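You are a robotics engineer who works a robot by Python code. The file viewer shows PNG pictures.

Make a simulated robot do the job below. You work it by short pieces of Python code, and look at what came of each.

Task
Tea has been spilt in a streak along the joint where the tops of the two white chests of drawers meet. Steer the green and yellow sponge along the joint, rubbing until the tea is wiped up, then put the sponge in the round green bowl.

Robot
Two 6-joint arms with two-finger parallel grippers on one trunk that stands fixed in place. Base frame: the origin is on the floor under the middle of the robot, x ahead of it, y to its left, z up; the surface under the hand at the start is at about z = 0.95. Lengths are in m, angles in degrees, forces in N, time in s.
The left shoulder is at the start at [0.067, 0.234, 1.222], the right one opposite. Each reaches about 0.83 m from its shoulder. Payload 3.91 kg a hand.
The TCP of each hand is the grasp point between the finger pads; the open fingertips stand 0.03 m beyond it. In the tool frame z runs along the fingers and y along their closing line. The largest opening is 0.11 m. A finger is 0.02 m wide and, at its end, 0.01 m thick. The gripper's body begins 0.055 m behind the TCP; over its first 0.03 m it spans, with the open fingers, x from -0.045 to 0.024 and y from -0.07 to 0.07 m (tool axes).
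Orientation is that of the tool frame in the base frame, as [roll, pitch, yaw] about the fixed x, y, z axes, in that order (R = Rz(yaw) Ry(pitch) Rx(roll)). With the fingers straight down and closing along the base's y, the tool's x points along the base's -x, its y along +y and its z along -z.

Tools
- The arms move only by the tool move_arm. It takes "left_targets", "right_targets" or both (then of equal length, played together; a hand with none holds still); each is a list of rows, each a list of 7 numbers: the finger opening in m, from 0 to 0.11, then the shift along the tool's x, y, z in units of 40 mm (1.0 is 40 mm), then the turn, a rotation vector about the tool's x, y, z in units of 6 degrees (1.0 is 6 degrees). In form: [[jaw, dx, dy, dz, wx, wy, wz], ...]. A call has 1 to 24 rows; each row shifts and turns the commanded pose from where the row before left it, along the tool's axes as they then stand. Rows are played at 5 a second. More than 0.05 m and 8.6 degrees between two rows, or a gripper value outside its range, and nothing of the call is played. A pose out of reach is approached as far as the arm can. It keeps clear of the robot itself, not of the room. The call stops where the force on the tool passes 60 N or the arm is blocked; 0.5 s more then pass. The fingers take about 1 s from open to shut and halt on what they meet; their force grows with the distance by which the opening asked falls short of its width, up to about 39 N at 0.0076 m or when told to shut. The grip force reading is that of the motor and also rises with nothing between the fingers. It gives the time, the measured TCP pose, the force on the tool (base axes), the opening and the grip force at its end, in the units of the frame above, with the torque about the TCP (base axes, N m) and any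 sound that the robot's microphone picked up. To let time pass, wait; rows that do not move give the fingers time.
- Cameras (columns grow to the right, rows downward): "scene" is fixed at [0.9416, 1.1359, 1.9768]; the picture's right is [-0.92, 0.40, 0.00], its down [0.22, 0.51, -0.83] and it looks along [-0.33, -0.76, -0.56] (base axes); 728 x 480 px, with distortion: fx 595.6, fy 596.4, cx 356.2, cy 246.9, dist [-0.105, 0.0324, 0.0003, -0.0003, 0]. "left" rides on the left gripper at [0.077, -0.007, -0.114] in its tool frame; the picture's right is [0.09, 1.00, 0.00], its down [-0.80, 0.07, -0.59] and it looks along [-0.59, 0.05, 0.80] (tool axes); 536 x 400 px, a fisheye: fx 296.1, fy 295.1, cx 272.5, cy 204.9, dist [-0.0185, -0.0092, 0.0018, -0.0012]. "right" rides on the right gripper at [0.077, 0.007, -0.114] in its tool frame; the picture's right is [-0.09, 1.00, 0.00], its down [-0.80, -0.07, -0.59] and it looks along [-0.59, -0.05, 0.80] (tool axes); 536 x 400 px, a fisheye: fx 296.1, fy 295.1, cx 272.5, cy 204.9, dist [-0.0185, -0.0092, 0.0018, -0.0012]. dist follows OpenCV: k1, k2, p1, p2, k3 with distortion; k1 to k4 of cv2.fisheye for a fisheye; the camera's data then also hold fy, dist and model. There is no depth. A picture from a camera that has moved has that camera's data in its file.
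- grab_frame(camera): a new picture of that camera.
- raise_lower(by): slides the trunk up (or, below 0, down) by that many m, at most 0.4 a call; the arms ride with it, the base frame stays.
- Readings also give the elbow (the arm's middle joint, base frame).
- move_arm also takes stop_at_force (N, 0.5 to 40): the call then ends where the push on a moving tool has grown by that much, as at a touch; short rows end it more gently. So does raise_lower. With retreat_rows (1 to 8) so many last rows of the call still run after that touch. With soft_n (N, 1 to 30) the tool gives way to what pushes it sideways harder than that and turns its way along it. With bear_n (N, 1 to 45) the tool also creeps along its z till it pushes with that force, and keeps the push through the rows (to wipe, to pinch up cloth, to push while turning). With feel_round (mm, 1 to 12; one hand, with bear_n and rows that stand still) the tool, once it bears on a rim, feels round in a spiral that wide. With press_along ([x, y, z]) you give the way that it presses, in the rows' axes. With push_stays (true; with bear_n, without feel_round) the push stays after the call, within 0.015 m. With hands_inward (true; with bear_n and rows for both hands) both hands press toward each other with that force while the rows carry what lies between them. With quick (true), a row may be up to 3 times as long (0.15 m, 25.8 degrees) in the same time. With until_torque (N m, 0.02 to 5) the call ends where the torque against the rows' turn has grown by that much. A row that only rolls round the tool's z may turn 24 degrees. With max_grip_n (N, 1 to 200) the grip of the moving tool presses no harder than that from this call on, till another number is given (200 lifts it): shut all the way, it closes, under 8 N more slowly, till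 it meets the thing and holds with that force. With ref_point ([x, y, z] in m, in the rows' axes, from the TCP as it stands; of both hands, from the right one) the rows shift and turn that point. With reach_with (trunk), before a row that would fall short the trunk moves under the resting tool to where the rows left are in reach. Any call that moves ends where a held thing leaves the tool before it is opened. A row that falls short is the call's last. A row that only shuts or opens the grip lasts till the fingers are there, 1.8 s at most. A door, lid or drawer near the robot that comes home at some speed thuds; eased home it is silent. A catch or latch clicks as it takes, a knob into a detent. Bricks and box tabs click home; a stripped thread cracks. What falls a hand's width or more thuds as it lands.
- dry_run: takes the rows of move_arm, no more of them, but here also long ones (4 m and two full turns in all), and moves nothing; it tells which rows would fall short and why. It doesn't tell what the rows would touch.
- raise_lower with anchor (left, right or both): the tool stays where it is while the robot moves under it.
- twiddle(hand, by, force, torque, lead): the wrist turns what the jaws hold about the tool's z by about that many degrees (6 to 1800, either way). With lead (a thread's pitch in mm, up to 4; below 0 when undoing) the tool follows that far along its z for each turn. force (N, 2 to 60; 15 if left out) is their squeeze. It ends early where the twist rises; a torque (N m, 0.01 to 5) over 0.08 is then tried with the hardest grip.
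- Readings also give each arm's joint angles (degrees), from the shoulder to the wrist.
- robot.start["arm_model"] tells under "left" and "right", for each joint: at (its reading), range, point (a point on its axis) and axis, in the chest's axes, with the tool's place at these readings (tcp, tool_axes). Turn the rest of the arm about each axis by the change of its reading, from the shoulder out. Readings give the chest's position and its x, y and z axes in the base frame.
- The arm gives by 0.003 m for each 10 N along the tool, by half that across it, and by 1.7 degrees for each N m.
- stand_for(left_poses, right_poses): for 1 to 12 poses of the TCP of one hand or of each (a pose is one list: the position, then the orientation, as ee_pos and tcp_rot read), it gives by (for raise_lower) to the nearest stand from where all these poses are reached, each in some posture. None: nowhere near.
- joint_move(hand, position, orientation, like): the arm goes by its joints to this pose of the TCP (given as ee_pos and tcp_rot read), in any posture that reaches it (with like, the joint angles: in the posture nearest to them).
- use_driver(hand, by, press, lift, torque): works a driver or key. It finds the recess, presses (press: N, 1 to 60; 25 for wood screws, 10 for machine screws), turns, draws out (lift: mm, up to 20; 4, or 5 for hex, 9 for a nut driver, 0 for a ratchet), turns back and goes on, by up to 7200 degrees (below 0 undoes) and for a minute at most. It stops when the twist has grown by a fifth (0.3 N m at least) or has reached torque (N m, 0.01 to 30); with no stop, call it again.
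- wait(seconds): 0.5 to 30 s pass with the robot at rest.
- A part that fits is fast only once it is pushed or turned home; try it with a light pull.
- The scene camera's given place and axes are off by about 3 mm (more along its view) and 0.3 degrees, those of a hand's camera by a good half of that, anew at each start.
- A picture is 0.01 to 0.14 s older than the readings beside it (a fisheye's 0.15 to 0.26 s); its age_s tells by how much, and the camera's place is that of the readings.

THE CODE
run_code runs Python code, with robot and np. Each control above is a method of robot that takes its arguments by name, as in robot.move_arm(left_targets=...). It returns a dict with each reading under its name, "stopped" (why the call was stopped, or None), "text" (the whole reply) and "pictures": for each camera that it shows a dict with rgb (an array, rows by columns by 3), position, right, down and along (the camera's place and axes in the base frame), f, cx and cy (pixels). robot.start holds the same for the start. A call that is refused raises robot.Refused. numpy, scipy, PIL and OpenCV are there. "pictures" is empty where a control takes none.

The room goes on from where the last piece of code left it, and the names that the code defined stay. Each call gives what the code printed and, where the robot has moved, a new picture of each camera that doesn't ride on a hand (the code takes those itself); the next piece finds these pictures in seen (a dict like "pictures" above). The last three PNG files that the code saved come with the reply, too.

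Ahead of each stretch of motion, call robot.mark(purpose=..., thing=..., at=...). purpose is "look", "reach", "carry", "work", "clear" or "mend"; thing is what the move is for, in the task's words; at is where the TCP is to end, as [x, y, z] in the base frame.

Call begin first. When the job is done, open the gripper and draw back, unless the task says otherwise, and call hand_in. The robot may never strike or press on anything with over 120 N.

Request:
begin()

```text
The code runs in /workdir/runs/start0.
time_s: 0.0
left_ee_pos: [0.4703, 0.6408, 1.287]
left_tcp_rot: [-179.9, 0.0, 180.0]
left_force: [0.2, 0.2, 0.8]
left_torque: [-0.03, 0.01, 0.0]
left_grip_width: 0.1101
left_finger_force: 0.1
left_joint angles: [-47.2, 145.0, 0.0, 33.6, -19.9, 96.8, 141.2]
left_elbow: [0.2482, 0.4592, 1.4254]
right_ee_pos: [0.2391, -0.36, 1.2979]
right_tcp_rot: [-179.9, 0.0, -179.9]
right_force: [0.3, 0.5, 0.4]
right_torque: [-0.02, 0.03, 0.01]
right_grip_width: 0.1099
right_finger_force: 0.1
right_joint angles: [50.7, 114.3, 0.0, 127.0, -37.8, 112.8, -129.7]
right_elbow: [0.0604, -0.5515, 1.36]
trunk travel left (down, up): [-0.711, 0.229]
chest position: [0.0033, 0.0004, 1.2154]
chest axes: [[1.0, 0.0004, -0.0027], [-0.0004, 1.0, -0.0003], [0.0027, 0.0003, 1.0]]
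at 0 s; pictures: scene
```

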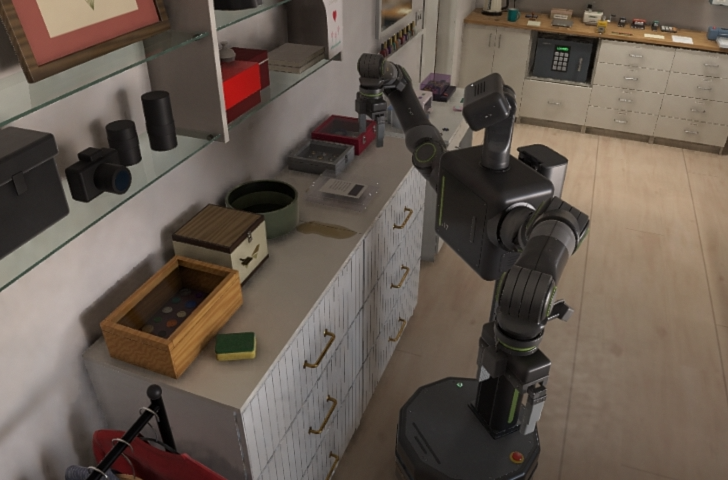

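```python
from PIL import Image
import cv2
print(robot.start.keys())
print(robot.start['text'])
print(robot.start['arm_model'])
P={}
for c in ['scene','left','right']:
    r=robot.grab_frame(camera=c)
    p=r['pictures'][c]
    P[c]=p
    print({k:v for k,v in p.items() if k!='rgb'})
    Image.fromarray(p['rgb']).resize((p['rgb'].shape[1]*2,p['rgb'].shape[0]*2),Image.LANCZOS).save(c+'.png')
```

```text
dict_keys(['stopped', 'text', 'time_s', 'left_ee_pos', 'left_tcp_rot', 'left_force', 'left_torque', 'left_grip_width', 'left_finger_force', 'left_joint angles', 'left_elbow', 'right_ee_pos', 'right_tcp_rot', 'right_force', 'right_torque', 'right_grip_width', 'right_finger_force', 'right_joint angles', 'right_elbow', 'trunk travel left (down, up)', 'chest position', 'chest axes', 'pictures', 'arm_model'])
time_s: 0.0
left_ee_pos: [0.4703, 0.6408, 1.287]
left_tcp_rot: [-179.9, 0.0, 180.0]
left_force: [0.2, 0.2, 0.8]
left_torque: [-0.03, 0.01, 0.0]
left_grip_width: 0.1101
left_finger_force: 0.1
left_joint angles: [-47.2, 145.0, 0.0, 33.6, -19.9, 96.8, 141.2]
left_elbow: [0.2482, 0.4592, 1.4254]
right_ee_pos: [0.2391, -0.36, 1.2979]
right_tcp_rot: [-179.9, 0.0, -179.9]
right_force: [0.3, 0.5, 0.4]
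right_torque: [-0.02, 0.03, 0.01]
right_grip_width: 0.1099
right_finger_force: 0.1
right_joint angles: [50.7, 114.3, 0.0, 127.0, -37.8, 112.8, -129.7]
right_elbow: [0.0604, -0.5515, 1.36]
trunk travel left (down, up): [-0.711, 0.229]
chest position: [0.0033, 0.0004, 1.2154]
chest axes: [[1.0, 0.0004, -0.0027], [-0.0004, 1.0, -0.0003], [0.0027, 0.0003, 1.0]]
{'left': {'at': [-47.17, 144.99, 0.0, 33.61, -19.88, 96.82, 141.18], 'range': [[-66.0, 170.0], [-23.0, 147.0], [0.0, 0.0], [2.0, 144.0], [-164.0, 164.0], [-115.0, 115.0], [-172.0, 172.0]], 'point': [[0.0768, 0.1646, 0.0004], [0.064, 0.2332, 0.0058], [0.1141, 0.2989, 0.0707], [0.2444, 0.4557, 0.208], [0.3101, 0.5172, 0.2381], [0.4628, 0.6397, 0.2623], [0.463, 0.6397, 0.2073]], 'axis': [[0.0007, -0.9688, -0.2477], [0.6817, 0.1817, -0.7088], [0.0, 0.0, 0.0], [-0.5554, 0.7591, -0.3396], [-0.774, -0.6212, -0.1227], [-0.6257, 0.7801, -0.0023], [-0.0045, -0.0006, 1.0]], 'slides': [False, False, False, False, False, False, False], 'tcp': [0.4636, 0.6398, 0.0723], 'tool_axes': [[-1.0, 0.0014, -0.0045], [0.0014, 1.0, 0.0006], [0.0045, 0.0006, -1.0]]}, 'right': {'at': [50.71, 114.27, 0.0, 127.02, -37.78, 112.83, -129.66], 'range': [[-66.0, 170.0], [-23.0, 147.0], [0.0, 0.0], [2.0, 144.0], [-164.0, 164.0], [-115.0, 115.0], [-172.0, 172.0]], 'point': [[0.0768, -0.1654, 0.0003], [0.0901, -0.2338, 0.0065], [0.076, -0.3312, 0.0431], [0.0557, -0.5546, 0.1437], [0.1154, -0.5011, 0.1945], [0.2308, -0.3609, 0.2714], [0.2311, -0.361, 0.2164]], 'axis': [[-0.0007, -0.969, 0.2471], [-0.6312, -0.1912, -0.7516], [0.0, 0.0, 0.0], [-0.7638, 0.3214, 0.5597], [0.585, 0.711, 0.3901], [-0.7707, 0.6372, -0.0055], [0.0057, -0.0018, -1.0]], 'slides': [False, False, False, False, False, False, False], 'tcp': [0.2319, -0.3612, 0.0814], 'tool_axes': [[-1.0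, -0.0014, -0.0057], [-0.0014, 1.0, -0.0018], [0.0057, -0.0018, -1.0]]}}
{'position': array([0.9416, 1.1359, 1.9768]), 'right': array([-0.9161,  0.4009,  0.    ]), 'down': array([ 0.2244,  0.5128, -0.8287]), 'along': array([-0.3322, -0.7592, -0.5597]), 'f': 595.6, 'cx': 356.2, 'cy': 246.9, 'fy': 596.4, 'dist': array([-0.105 ,  0.0324,  0.0003, -0.0003,  0.    ]), 'model': 'radial', 'age_s': 0.088}
{'position': array([0.3942, 0.6353, 1.3999]), 'right': array([-0.0861,  0.9963,  0.001 ]), 'down': array([0.8014, 0.0686, 0.5942]), 'along': array([ 0.5919,  0.0519, -0.8043]), 'f': 296.1, 'cx': 272.5, 'cy': 204.9, 'fy': 295.1, 'dist': array([-0.0185, -0.0092,  0.0018, -0.0012]), 'model': 'fisheye', 'age_s': 0.18}
{'position': array([ 0.1624, -0.3527,  1.4115]), 'right': array([ 0.0857,  0.9963, -0.0017]), 'down': array([ 0.8006, -0.0678,  0.5953]), 'along': array([ 0.5931, -0.0525, -0.8035]), 'f': 296.1, 'cx': 272.5, 'cy': 204.9, 'fy': 295.1, 'dist': array([-0.0185, -0.0092,  0.0018, -0.0012]), 'model': 'fisheye', 'age_s': 0.165}
at 0 s; pictures: scene.png, left.png, right.png
```

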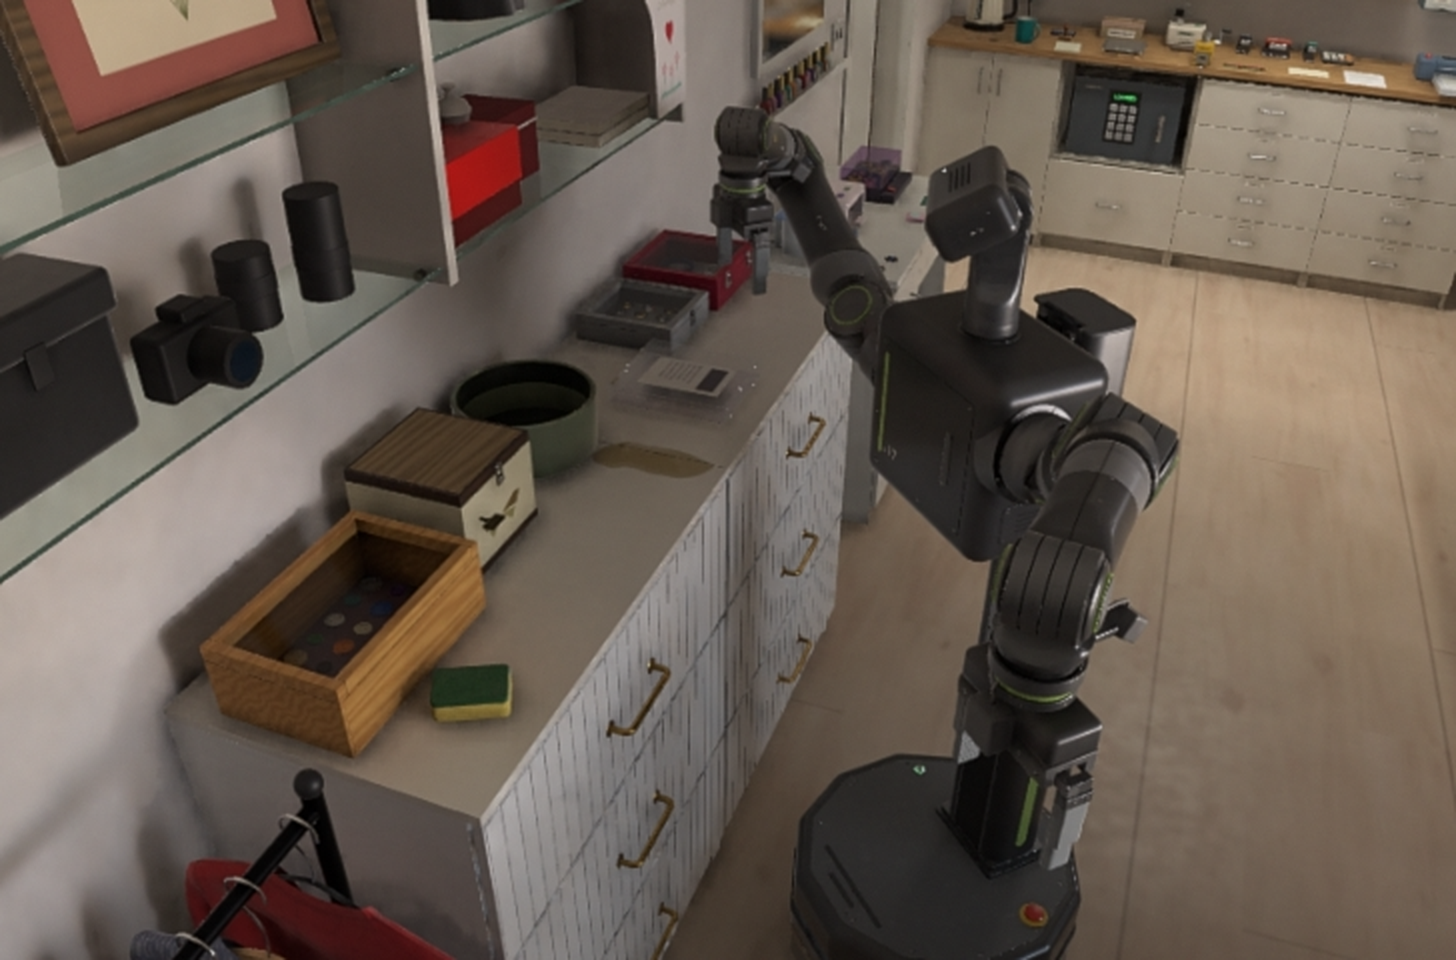

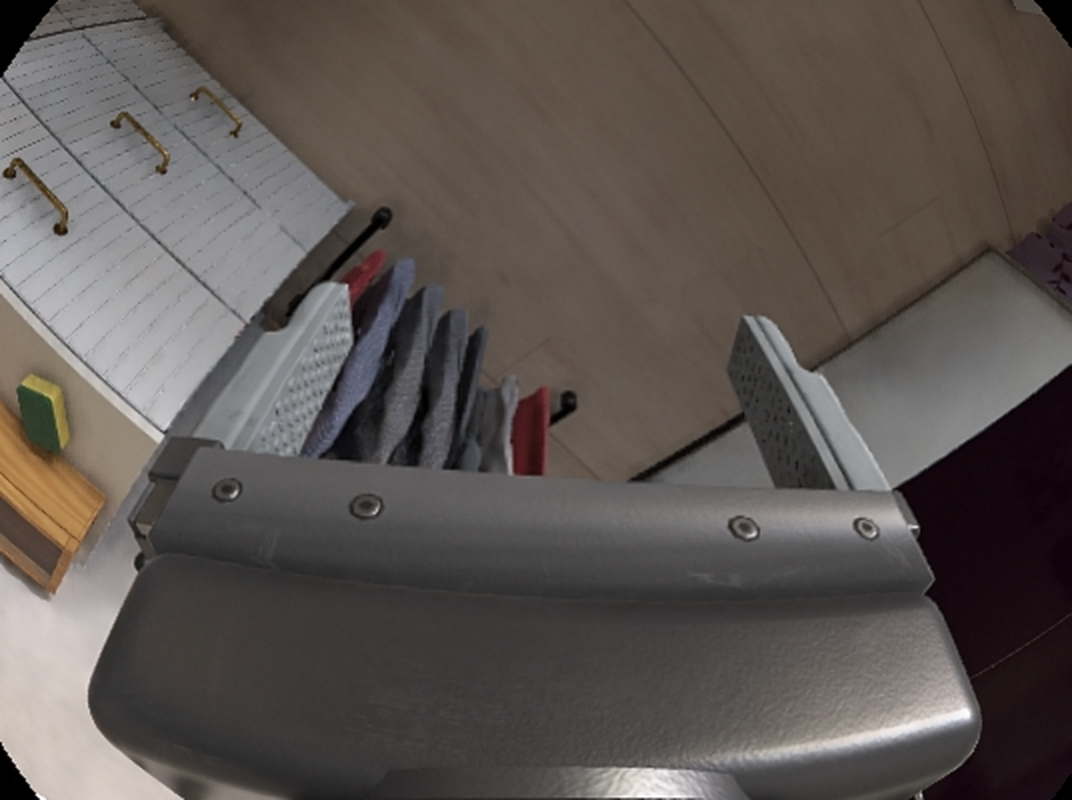

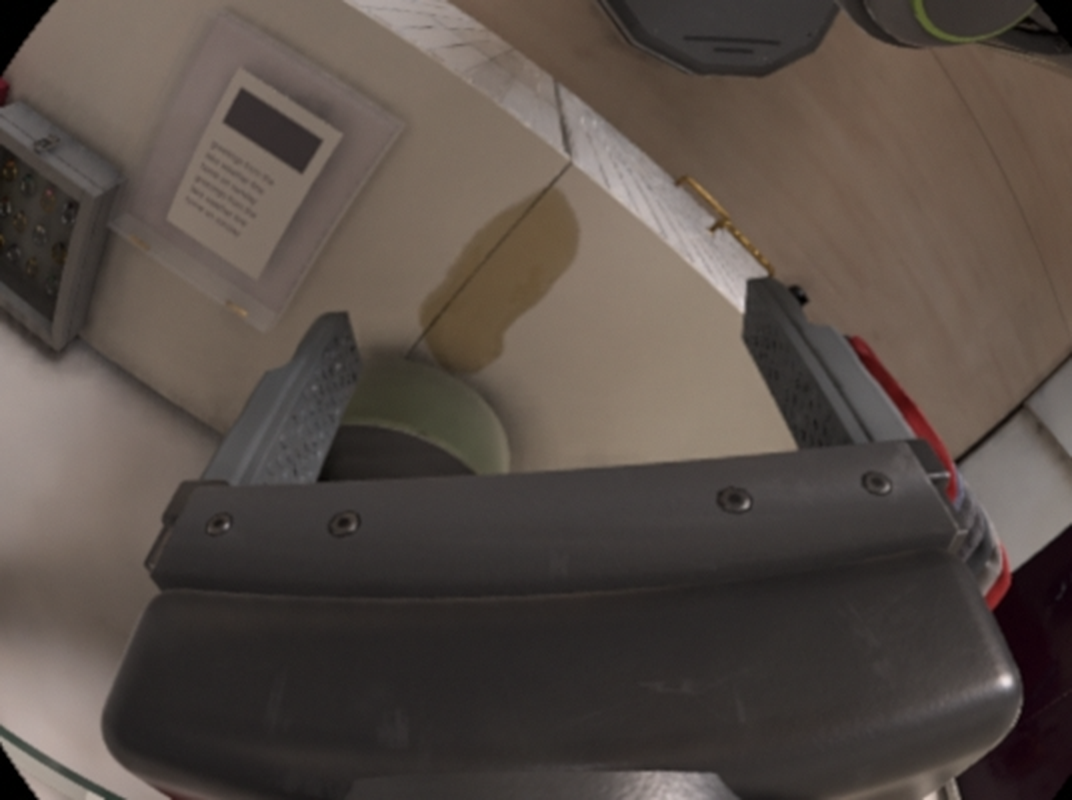

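```python
from scipy.spatial.transform import Rotation as Rot
def K(p): return np.array([[p['f'],0,p['cx']],[0,p['fy'],p['cy']],[0,0,1.]])
def ray(p,u,v):
    pt=np.array([[[u,v]]],float)
    if p['model']=='fisheye': n=cv2.fisheye.undistortPoints(pt,K(p),np.array(p['dist'],float))[0,0]
    else: n=cv2.undistortPoints(pt,K(p),np.array(p['dist'],float))[0,0]
    d=n[0]*p['right']+n[1]*p['down']+p['along']
    return np.array(p['position']),d/np.linalg.norm(d)
def onz(p,u,v,z):
    o,d=ray(p,u,v); return o+d*(z-o[2])/d[2]
def proj(p,X):
    X=np.atleast_2d(np.array(X,float))-p['position']
    c=np.stack([X@p['right'],X@p['down'],X@p['along']],1)
    if p['model']=='fisheye': u,_=cv2.fisheye.projectPoints(c[None],np.zeros(3),np.zeros(3),K(p),np.array(p['dist'],float))
    else: u,_=cv2.projectPoints(c,np.zeros(3),np.zeros(3),K(p),np.array(p['dist'],float))
    return u.reshape(-1,2)
def tri(*obs):
    A=np.zeros((3,3));b=np.zeros(3);R=[]
    for p,u,v in obs:
        o,d=ray(p,u,v);M=np.eye(3)-np.outer(d,d);A+=M;b+=M@o;R.append((o,M))
    X=np.linalg.solve(A,b)
    return X,[float(np.linalg.norm(M@(X-o))) for o,M in R]
def crop(p,box,s,name,grid=True):
    from PIL import ImageDraw
    im=Image.fromarray(p['rgb']).crop(box); im=im.resize((im.width*s,im.height*s),Image.BICUBIC)
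    if grid:
        d=ImageDraw.Draw(im)
        for x in range((box[0]//10+1)*10,box[2],10):
            X=(x-box[0]+.5)*s; d.line([(X,0),(X,6)],fill=(255,255,0)); d.text((X+1,6),str(x),fill=(255,255,0))
        for y in range((box[1]//10+1)*10,box[3],10):
            Y=(y-box[1]+.5)*s; d.line([(0,Y),(6,Y)],fill=(255,255,0)); d.text((8,Y-5),str(y),fill=(255,255,0))
    im.save(name)
crop(P['scene'],(195,310,285,380),10,'a.png')
crop(P['scene'],(210,165,390,265),6,'b.png')
crop(P['left'],(0,170,100,240),10,'c.png')
print('joint front',tri((P['scene'],364,233),(P['right'],285,81)))
print('corner',tri((P['scene'],241,408),(P['left'],82,217)))
print('sponge',tri((P['scene'],235.5,343),(P['left'],19.5,209)))
```

```text
joint front (array([ 0.26790192, -0.3422072 ,  0.93424805]), [0.0006159683669452486, 0.0006159683669452703])
corner (array([0.81915992, 0.20587787, 0.92684723]), [0.0012784093914877384, 0.001278409391487846])
sponge (array([0.78122333, 0.02364281, 0.96441024]), [0.004819440626283949, 0.0048194406262840215])
at 0 s; pictures: a.png, b.png, c.png
```

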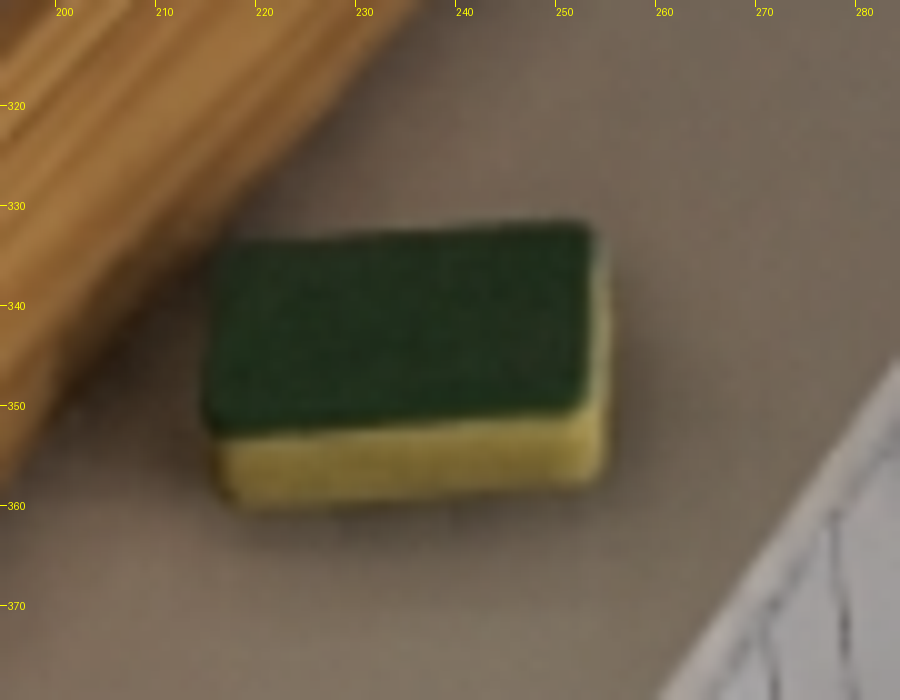

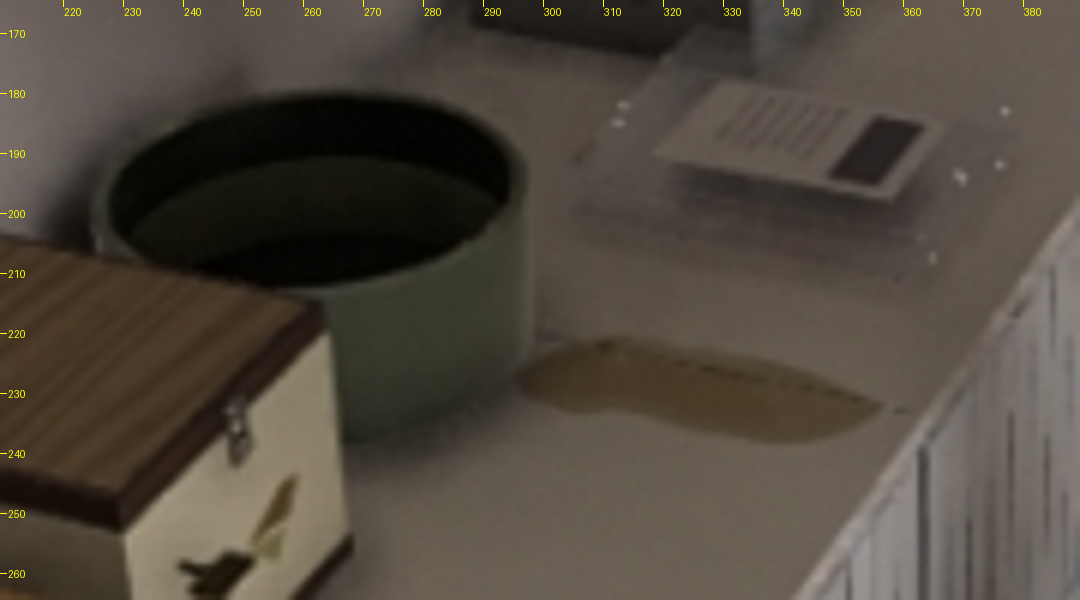

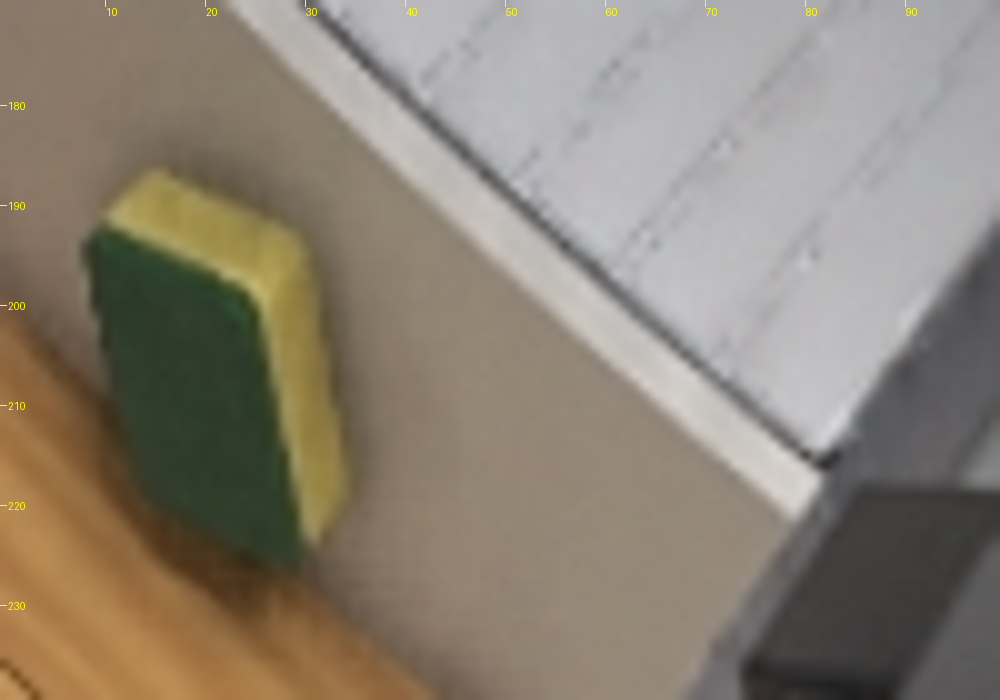

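```python
from PIL import ImageDraw
def ortho(p,z,x0,x1,y0,y1,res=0.001,name=None,gain=1.5):
    # picture: up = +x, left = +y
    xs=np.arange(x1,x0,-res); ys=np.arange(y1,y0,-res)
    X,Y=np.meshgrid(xs,ys,indexing='ij')
    uv=proj(p,np.stack([X.ravel(),Y.ravel(),np.full(X.size,z)],1)).astype(np.float32)
    im=cv2.remap(p['rgb'],uv[:,0].reshape(X.shape),uv[:,1].reshape(X.shape),cv2.INTER_CUBIC)
    im=Image.fromarray(np.clip(im*gain,0,255).astype(np.uint8)); d=ImageDraw.Draw(im)
    for x in np.arange(np.ceil(x0*20)/20,x1,0.05):
        for y in np.arange(np.ceil(y0*20)/20,y1,0.05):
            r,c=(x1-x)/res,(y1-y)/res
            d.line([(c-3,r),(c+3,r)],fill=(0,255,255)); d.line([(c,r-3),(c,r+3)],fill=(0,255,255))
        d.text((2,(x1-x)/res-5),'%.2f'%x,fill=(255,255,0))
    for y in np.arange(np.ceil(y0*20)/20,y1,0.05): d.text(((y1-y)/res-12,2),'%.2f'%y,fill=(255,255,0))
    if name: im.save(name)
    return im
S,L,Rr=P['scene'],P['left'],P['right']
print('corner',tri((S,241,408),(L,78.5,222)))
for a,b in [((253.5,331.5),(8,192.5)),((253,350.5),(25.5,198.5)),((214.5,352),(29,227.5)),((255,357.5),(30,193))]:
    print(tri((S,*a),(L,*b)))
print('tea tip',tri((S,356.5,232),(Rr,277,92)))
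for z in (0.965,0.975):
  print([onz(S,*a,z).round(4) for a in [(253.5,331.3),(253,349.5),(214,352),(215.7,333.5)]])
ortho(Rr,0.94,0.15,0.7,-0.75,-0.15,0.0006,'a.png');ortho(S,0.94,0.15,0.7,-0.75,-0.15,0.0006,'b.png');ortho(S,0.94,0.1,1.2,-0.8,0.3,0.0011,'c.png')
```

```text
corner (array([0.82009838, 0.20985366, 0.94108887]), [0.005204789105983695, 0.005204789105983843])
(array([0.72918939, 0.00403808, 0.96712818]), [0.004389535517222562, 0.0043895355172226935])
(array([0.74809506, 0.06370363, 0.960637  ]), [0.003939057305682805, 0.0039390573056830806])
(array([0.83682019, 0.03834953, 0.96939055]), [0.005936925597895497, 0.0059369255978954545])
(array([0.74603832, 0.06599085, 0.93932088]), [0.004758051740908189, 0.004758051740908428])
tea tip (array([ 0.28683655, -0.35708975,  0.93393959]), [0.00039592179558266933, 0.00039592179558271747])
[array([0.7302, 0.0073, 0.965 ]), array([0.7492, 0.0705, 0.965 ]), array([0.8391, 0.0417, 0.965 ]), array([ 0.8204, -0.0223,  0.965 ])]
[array([0.7323, 0.0185, 0.975 ]), array([0.7511, 0.0811, 0.975 ]), array([0.8401, 0.0525, 0.975 ]), array([ 0.8216, -0.0108,  0.975 ])]
at 0 s; pictures: a.png, b.png, c.png
```

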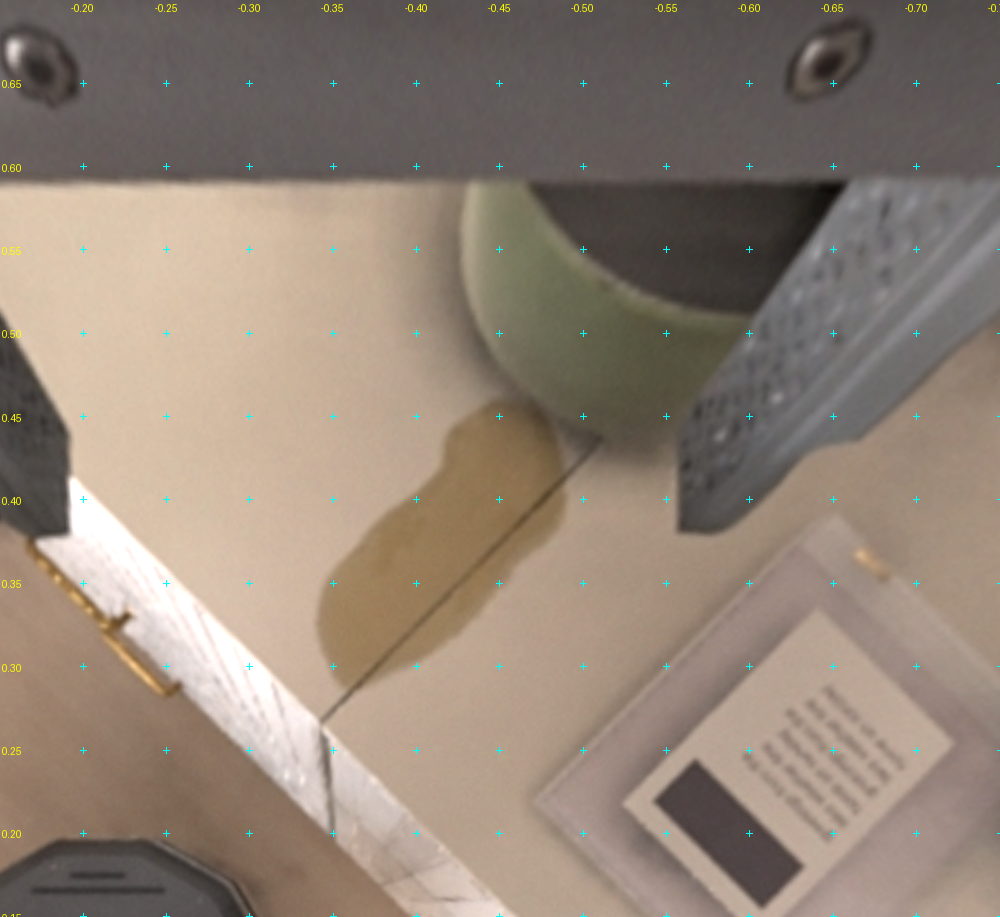

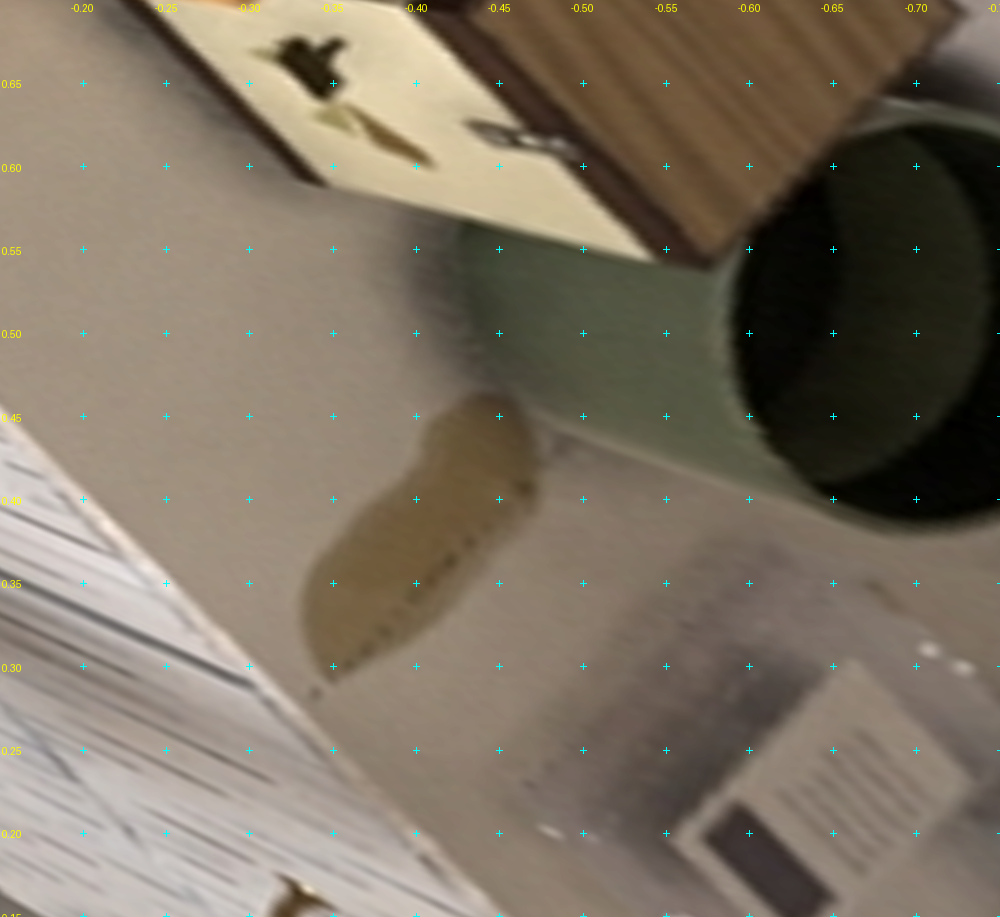

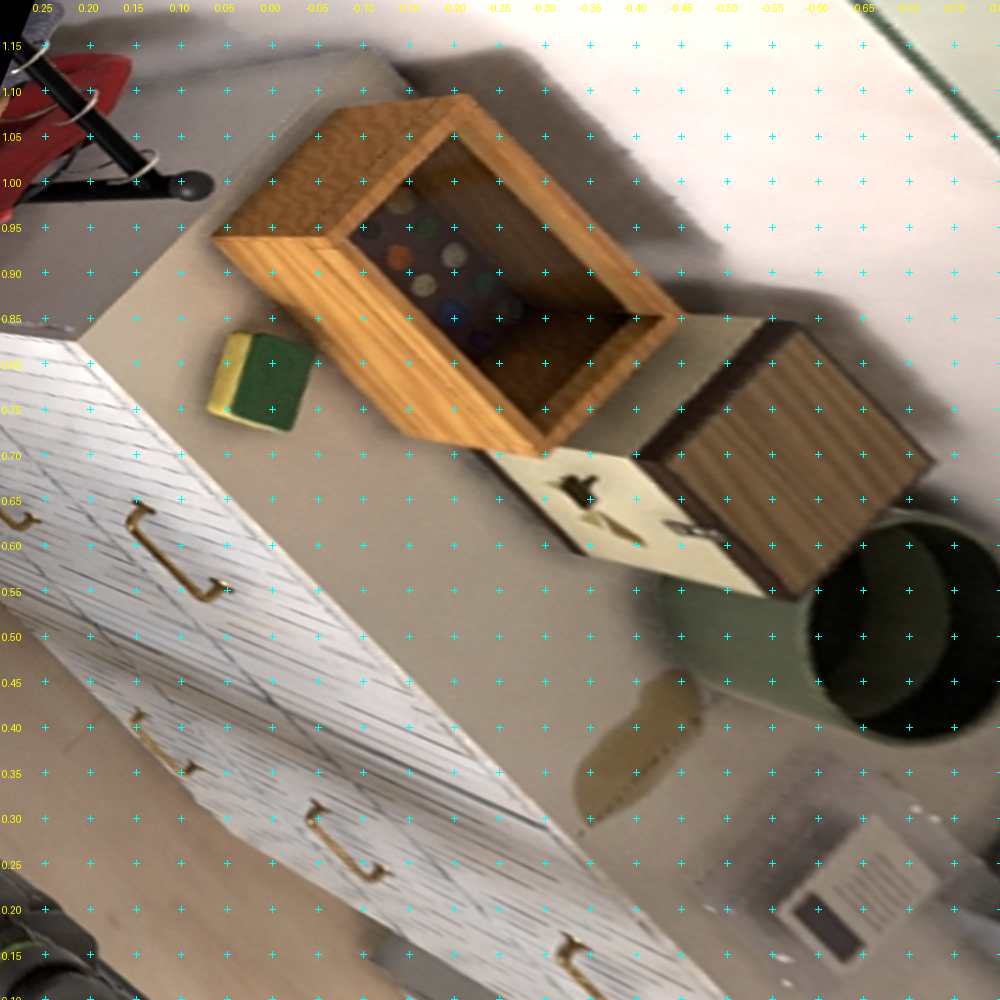

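```python
O=np.array([0.268,-0.342,0.0]); U=np.array([1,1,0])/2**.5; V=np.array([1,-1,0])/2**.5; Z=np.array([0,0,1.])
def uvz(X): X=np.array(X)-O; return np.array([X@U,X@V,X[2]]).round(4)
def W(u,v,z): return O+u*U+v*V+z*Z
def onplane(p,u,v,n,c):
    o,d=ray(p,u,v); return o+d*(c-(o-O)@n)/(d@n)
zt=0.934
print('back corner',uvz(onz(S,84,355,zt)),'front corner',uvz(onz(S,241,408,zt)))
print('back edge R',uvz(onz(Rr,60,183,zt)),uvz(onz(Rr,105,215,zt)))
print('joint R',uvz(onz(Rr,285,81,zt)),uvz(onz(Rr,204,178,zt)))
Sg=dict(S); Sg['rgb']=(255*(S['rgb']/255.)**0.6).astype(np.uint8)
crop(Sg,(100,0,380,200),4,'a.png')
Rg=dict(Rr); Rg['rgb']=(255*(Rr['rgb']/255.)**0.6).astype(np.uint8)
crop(Rg,(0,300,120,400),8,'b.png')
crop(Sg,(160,160,320,300),7,'c.png')
```

```text
back corner [0.7843 0.4545 0.934 ] front corner [ 7.809e-01 -4.000e-04  9.340e-01]
back edge R [-0.2757  0.4755  0.934 ] [-0.1361  0.48    0.934 ]
joint R [-0.00e+00  7.00e-04  9.34e-01] [0.0029 0.2397 0.934 ]
at 0 s; pictures: a.png, b.png, c.png
```

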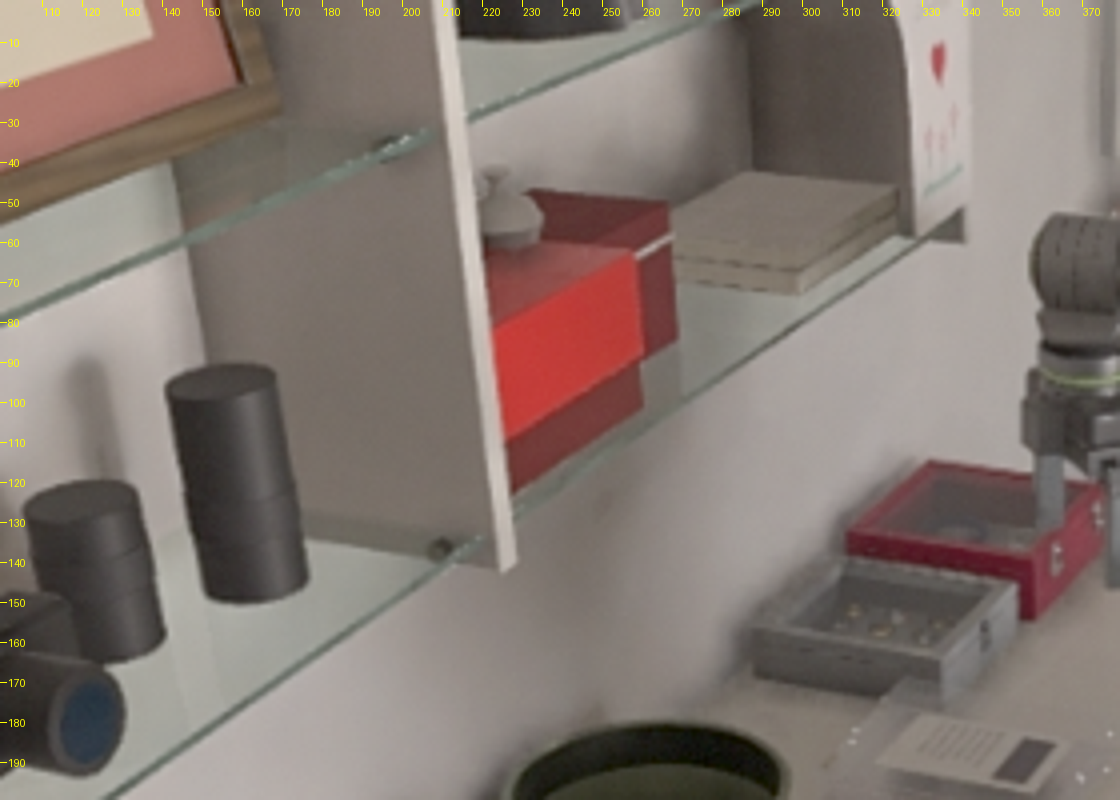

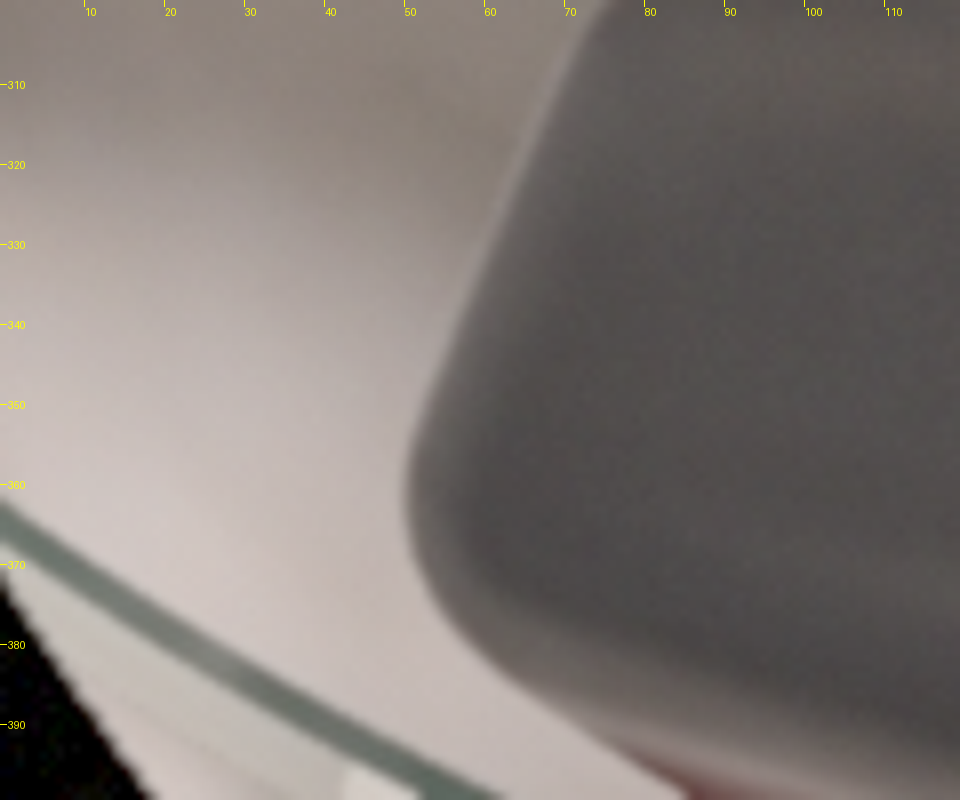

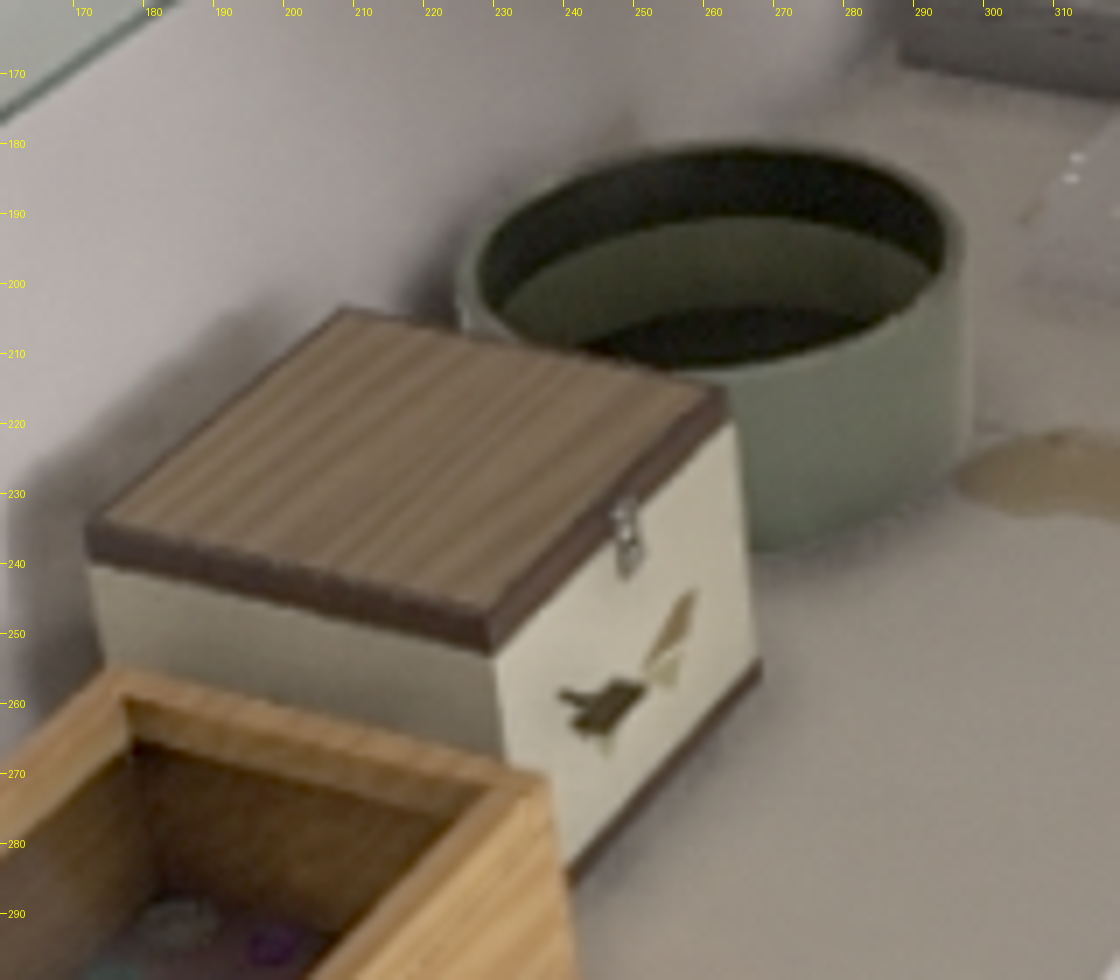

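```python
from scipy.optimize import least_squares
# shelf edge: line along U at (v,z)
obs=[(S,127,199),(S,210,140),(S,300,80),(Rr,1,365),(Rr,30,384),(Rr,55,398)]
def f(x): return [onplane(p,a,b,V,x[0])[2]-x[1] for p,a,b in obs]
r=least_squares(f,[0.25,1.4]);print('shelf v,z',r.x,r.fun.round(3))
print('divider corner',uvz(onplane(S,226,141,V,r.x[0]-0.015)), 'back',uvz(onplane(S,150,88,V,0.48)))
# bowl rim
rimS=[(225.2,200),(297.3,195),(265,179.8),(265,212.7),(240,184.5),(288,184.5),(285,207.5)]
rimR=[(180,211),(200,213),(220,220),(238,233)]
def f(x):
    return [np.linalg.norm(onz(p,a,b,x[2])[:2]-x[:2])-x[3] for p,l in ((S,rimS),(Rr,rimR)) for a,b in l]
r=least_squares(f,[0.54,-0.54,1.03,0.11]);print('bowl',r.x,uvz(r.x[:3]),r.fun.round(3)); bowl=r.x
# boxes
for nm,b,t in [('cream',(268.5,256.5),(263.5,214.5)),('wood',(177,379),(168,344))]:
    B=onz(S,*b,zt); T=onplane(S,*t,U,uvz(B)[0]); print(nm,uvz(B),uvz(T))
print('wood other',uvz(onz(S,242.5,303,zt)))
print('clear box',uvz(onz(Rr,203,62,zt)),uvz(onz(Rr,133,166,zt)),uvz(onz(Rr,203,62,zt+.04)))
print('sponge',[uvz(onz(S,*a,0.964)) for a in [(253.5,331.3),(253,349.5),(214,352),(215.7,333.5)]])
AM=robot.start['arm_model']['right']
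CH=np.array(robot.start['chest position']); CA=np.array(robot.start['chest axes']).T
def fk(q,dz=0,AM=AM):
    R=np.eye(3);t=np.zeros(3);pts=[]
    for i in range(7):
        a=np.array(AM['axis'][i]);p=np.array(AM['point'][i]);pts.append(R@p+t)
        if np.linalg.norm(a)<.5: continue
        Ri=Rot.from_rotvec(a/np.linalg.norm(a)*np.radians(q[i]-AM['at'][i])).as_matrix()
        t=R@(p-Ri@p)+t;R=R@Ri
    c=CH+dz*Z
    return CA@(R@np.array(AM['tcp'])+t)+c, CA@R@np.array(AM['tool_axes']).T,[CA@p+c for p in pts]
print(fk(AM['at'])[:2])
idx=[0,1,3,4,5,6];lo=np.array(AM['range'])[idx,0];hi=np.array(AM['range'])[idx,1]
def ik(p,R,dz=0,q0=None):
    q0=np.array(AM['at'] if q0 is None else q0,float)
    def f(x):
        q=np.zeros(7);q[idx]=x;a,b,_=fk(q,dz)
        return np.r_[a-p,0.2*Rot.from_matrix(b@R.T).as_rotvec()]
    r=least_squares(f,np.clip(q0[idx],lo+.1,hi-.1),bounds=(lo,hi),x_scale=50)
    q=np.zeros(7);q[idx]=r.x;return q,np.linalg.norm(r.fun)
def ori(head,tilt,camtop=True):
    h=np.array([np.cos(np.radians(head)),np.sin(np.radians(head)),0]);t=np.radians(tilt)
    z=h*np.sin(t)-Z*np.cos(t);x=h*np.cos(t)+Z*np.sin(t)
    if not camtop:x=-x
    return np.stack([x,np.cross(z,x),z],1)
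for camtop in (True,False):
 for tilt in (30,35,40,45,50,55):
  for dz in (0,-0.12):
    R=ori(-17.5,tilt,camtop);p=np.array([0.780,0.026,0.952])-0.02*R[:,2]
    q,e=ik(p,R,dz,[90,20,0,40,0,50,0 ]);print(camtop,tilt,dz,q.round(0),round(e,4))
```

```text
shelf v,z [0.25405122 1.38259009] [ 0.001  0.002 -0.004 -0.     0.     0.   ]
divider corner [0.3554 0.2391 1.3657] back [0.3218 0.48   1.4656]
bowl [ 0.54950269 -0.53264282  1.03788344  0.11213023] [0.0642 0.3339 1.0379] [ 0.002  0.007 -0.001 -0.001 -0.001 -0.     0.003 -0.    -0.001 -0.002
 -0.004]
cream [0.2301 0.2248 0.934 ] [0.2301 0.2276 1.0829]
wood [0.7615 0.1867 0.934 ] [0.7615 0.1873 1.0472]
wood other [0.4546 0.1852 0.934 ]
clear box [-0.1242  0.0573  0.934 ] [-0.129   0.3091  0.934 ] [-0.1207  0.0469  0.974 ]
sponge [array([0.5729, 0.0805, 0.964 ]), array([0.6311, 0.0492, 0.964 ]), array([0.6743, 0.1332, 0.964 ]), array([0.6158, 0.1652, 0.964 ])]
(array([ 0.23556426, -0.36068282,  1.29628223]), array([[-1.00001483, -0.00180486,  0.00300072],
       [-0.00180171,  0.9999989 , -0.00209772],
       [-0.00299958, -0.00209622, -1.00001485]]))
True 30 0 [  86.   -6.    0.    2. -164.   58.   31.] 0.0739
True 30 -0.12 [  97.   -5.    0.    2. -164.   70.   34.] 0.0638
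True 35 0 [  86.   -6.    0.    2. -164.   55.   30.] 0.0833
True 35 -0.12 [  97.   -5.    0.    2. -164.   67.   33.] 0.0742
True 40 0 [  85.   -6.    0.    2. -164.   51.   28.] 0.0934
True 40 -0.12 [  97.   -5.    0.    2. -164.   64.   32.] 0.0857
True 45 0 [  84.   -6.    0.    2. -164.   47.   26.] 0.1038
True 45 -0.12 [  96.   -5.    0.    2. -164.   61.   30.] 0.0976
True 50 0 [  83.   -6.    0.    2. -164.   42.   23.] 0.1139
True 50 -0.12 [  96.   -5.    0.    2. -164.   58.   28.] 0.1096
True 55 0 [  81.   -7.    0.    2. -164.   36.   20.] 0.1236
True 55 -0.12 [  95.   -5.    0.    2. -164.   54.   26.] 0.1215
False 30 0 [ 84. -13.   0.   7. -13. -62.  51.] 0.0123
False 30 -0.12 [ 95. -11.   0.   7.  -6. -73.  47.] 0.0065
False 35 0 [ 83. -14.   0.   7. -18. -60.  54.] 0.0052
False 35 -0.12 [ 90. -12.   0.  17. -13. -76.  48.] 0.0
False 40 0 [ 78. -16.   0.  15. -25. -62.  56.] 0.0
False 40 -0.12 [ 83. -14.   0.  30. -20. -79.  47.] 0.0
False 45 0 [ 72. -17.   0.  25. -33. -63.  55.] 0.0
False 45 -0.12 [ 78. -15.   0.  37. -26. -78.  47.] 0.0
False 50 0 [ 67. -19.   0.  30. -40. -62.  57.] 0.0
False 50 -0.12 [ 74. -17.   0.  42. -32. -76.  47.] 0.0
False 55 0 [ 64. -20.   0.  34. -47. -59.  59.] 0.0
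False 55 -0.12 [ 71. -19.   0.  46. -38. -73.  47.] 0.0
at 0 s; pictures: none, as the robot has not moved
```

```python
rng=np.random.default_rng(0)
def allik(p,R,dz=0,n=25):
    out=[]
    for k in range(n):
        q0=np.zeros(7);q0[idx]=rng.uniform(lo,hi)
        q,e=ik(p,R,dz,q0)
        if e<1e-3 and not any(np.abs(q-o).max()<3 for o in out): out.append(q)
    return out
def show(nm,p,R,dz):
    s=allik(p,R,dz,14)
    print(nm,dz,[(q.round(0).tolist(),fk(q,dz)[2][3].round(2).tolist()) for q in s])
for dz in (-0.1,0,0.12,0.22):
    R=ori(-17.5,40);show('grasp',np.array([0.780,0.026,0.952])-0.02*R[:,2],R,dz)
    R=ori(-45,40)
    show('near',W(0.02,0.04,0.952)-0.02*R[:,2],R,dz)
    show('far',W(0.02,0.17,0.952)-0.02*R[:,2],R,dz)
    R=ori(-45,10);show('bowl',W(0.064,0.334,1.0),R,dz)
```

```text
grasp -0.1 [([81.0, -14.0, 0.0, 29.0, 159.0, 77.0, 48.0], [0.4, -0.08, 1.06]), ([81.0, -14.0, 0.0, 29.0, -21.0, -77.0, -132.0], [0.4, -0.08, 1.06])]
near -0.1 []
far -0.1 [([10.0, 72.0, 0.0, 142.0, 44.0, -112.0, -95.0], [0.14, -0.57, 1.02]), ([10.0, 72.0, 0.0, 142.0, -136.0, 112.0, 85.0], [0.14, -0.57, 1.02]), ([-29.0, 141.0, 0.0, 140.0, -134.0, 53.0, 137.0], [0.19, -0.46, 1.35])]
bowl -0.1 []
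grasp 0 [([78.0, -16.0, 0.0, 15.0, -25.0, -62.0, -124.0], [0.4, -0.07, 1.15]), ([78.0, -16.0, 0.0, 15.0, 155.0, 62.0, 56.0], [0.4, -0.07, 1.15])]
near 0 []
far 0 [([-2.0, 50.0, 0.0, 137.0, 18.0, -106.0, -112.0], [0.09, -0.51, 0.99])]
bowl 0 [([35.0, 53.0, 0.0, 80.0, -137.0, 110.0, 43.0], [0.26, -0.5, 1.06]), ([35.0, 53.0, 0.0, 80.0, 43.0, -110.0, -137.0], [0.26, -0.5, 1.06])]
grasp 0.12 []
near 0.12 [([-26.0, 2.0, 0.0, 139.0, -22.0, -83.0, -143.0], [-0.06, -0.24, 1.01]), ([-26.0, 2.0, 0.0, 139.0, 158.0, 83.0, 37.0], [-0.06, -0.24, 1.01])]
far 0.12 [([-11.0, 31.0, 0.0, 124.0, -1.0, -86.0, -125.0], [0.03, -0.41, 1.04])]
bowl 0.12 [([27.0, 45.0, 0.0, 73.0, 36.0, -96.0, -141.0], [0.24, -0.47, 1.13]), ([27.0, 45.0, 0.0, 73.0, -144.0, 96.0, 39.0], [0.24, -0.47, 1.13])]
grasp 0.22 []
near 0.22 [([-29.0, -0.0, 0.0, 121.0, -25.0, -62.0, -136.0], [-0.07, -0.23, 1.12]), ([-29.0, -0.0, 0.0, 121.0, 155.0, 62.0, 44.0], [-0.07, -0.23, 1.12])]
far 0.22 [([-13.0, 21.0, 0.0, 107.0, -10.0, -67.0, -126.0], [0.02, -0.36, 1.11])]
bowl 0.22 [([26.0, 38.0, 0.0, 60.0, -150.0, 82.0, 34.0], [0.24, -0.44, 1.2]), ([26.0, 38.0, 0.0, 60.0, 30.0, -82.0, -146.0], [0.24, -0.44, 1.2])]
at 0 s; pictures: none, as the robot has not moved
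```

```python
def rpy(R): return Rot.from_matrix(R).as_euler('xyz',degrees=True)
def Rm(e): return Rot.from_euler('xyz',e,degrees=True).as_matrix()
TILT=42
Rg_=ori(-17.5,TILT); pg=np.array([0.782,0.025,0.952])-0.02*Rg_[:,2]
ph=pg-0.07*Rg_[:,2]+0.03*Z
qh,e=ik(ph,Rg_,0,[78,-16,0,25,-25,-62,-124]);print(ph,qh.round(0),e)
q0=np.array(AM['at'])
for s in np.linspace(0,1,11):
    a,b,pts=fk(q0+(qh-q0)*s); print(round(s,1),a.round(3),uvz(a),b[:,2].round(2),'elbow',uvz(pts[3]))
pose=lambda p,R:list(map(float,np.r_[p,rpy(R)]))
Rw=ori(-45,TILT)
print(robot.stand_for(right_poses=[pose(pg,Rg_),pose(ph,Rg_)])['text'])
print(robot.stand_for(right_poses=[pose(W(u,v,0.952)-0.02*Rw[:,2],Rw) for u in (-0.005,0.045) for v in (0.04,0.18)]+[pose(W(0.064,0.36,0.99),ori(-45,27))])['text'])
# tea outline
im=np.array(ortho(Rr,zt,0.25,0.5,-0.53,-0.3,0.0005,None,1.0)).astype(float)
def orthoc(p,z,u0,u1,v0,v1,res=0.0005,name=None,gain=1.5,step=0.02):
    vs=np.arange(v1,v0,-res); us=np.arange(u1,u0,-res)
    Vv,Uu=np.meshgrid(vs,us,indexing='ij')
    X=O+Uu.reshape(-1,1)*U+Vv.reshape(-1,1)*V+z*Z
    uv=proj(p,X).astype(np.float32)
    raw=cv2.remap(p['rgb'],uv[:,0].reshape(Vv.shape),uv[:,1].reshape(Vv.shape),cv2.INTER_CUBIC)
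    im=Image.fromarray(np.clip(raw*float(gain),0,255).astype(np.uint8)); d=ImageDraw.Draw(im)
    for v in np.arange(np.ceil(v0/step)*step,v1,step):
        for u in np.arange(np.ceil(u0/step)*step,u1,step):
            r,c=(v1-v)/res,(u1-u)/res
            d.line([(c-2,r),(c+2,r)],fill=(0,255,255)); d.line([(c,r-2),(c,r+2)],fill=(0,255,255))
        d.text((2,(v1-v)/res-5),'%.2f'%v,fill=(255,255,0))
    for u in np.arange(np.ceil(u0/step)*step,u1,step): d.text(((u1-u)/res-12,2),'%.2f'%u,fill=(255,255,0))
    if name: im.save(name)
    return raw
orthoc(Rr,zt,-0.14,0.18,-0.03,0.3,0.0004,'a.png')
crop(Sg,(450,270,600,450),6,'b.png')
crop(Sg,(335,45,420,155),8,'c.png')
```

```text
[0.72456549 0.04310903 1.04888303] [  68.  -20.    0.   50.  -31.  -84. -136.] 9.699067160889238e-09
0.0 [ 0.236 -0.361  1.296] [-0.0361 -0.0097  1.2963] [ 0. -0. -1.] elbow [-0.2974  0.0026  1.3591]
0.1 [ 0.311 -0.301  1.327] [5.960e-02 1.000e-03 1.327e+00] [ 0.18  0.51 -0.84] elbow [-0.2644  0.0596  1.3113]
0.2 [ 0.375 -0.261  1.394] [0.1329 0.018  1.3942] [ 0.23  0.88 -0.42] elbow [-0.216   0.104   1.2632]
0.3 [ 0.438 -0.258  1.47 ] [0.1794 0.0611 1.4701] [0.24 0.96 0.1 ] elbow [-0.1552  0.1333  1.2175]
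0.4 [ 0.514 -0.288  1.522] [0.2125 0.1359 1.5224] [0.29 0.78 0.56] elbow [-0.0855  0.1455  1.1764]
0.5 [ 0.608 -0.324  1.527] [0.2531 0.2278 1.5268] [0.43 0.42 0.8 ] elbow [-0.0114  0.1397  1.1419]
0.6 [ 0.709 -0.335  1.475] [0.3167 0.3071 1.4753] [0.65 0.06 0.76] elbow [0.0627 0.1159 1.115 ]
0.7 [ 0.794 -0.298  1.378] [0.4031 0.3406 1.3777] [ 0.86 -0.18  0.47] elbow [0.132  0.0751 1.0966]
0.8 [ 0.835 -0.208  1.257] [0.4953 0.3063 1.2566] [ 0.97 -0.26  0.04] elbow [0.1923 0.0193 1.0867]
0.9 [ 0.813 -0.085  1.139] [0.567  0.2031 1.1392] [ 0.89 -0.23 -0.4 ] elbow [ 0.2395 -0.0486  1.085 ]
1.0 [0.725 0.043 1.049] [0.5952 0.0505 1.0489] [ 0.64 -0.2  -0.74] elbow [ 0.2708 -0.1251  1.0904]
by: None
by: 0.1
at 0 s; pictures: scene, a.png, b.png, c.png
```

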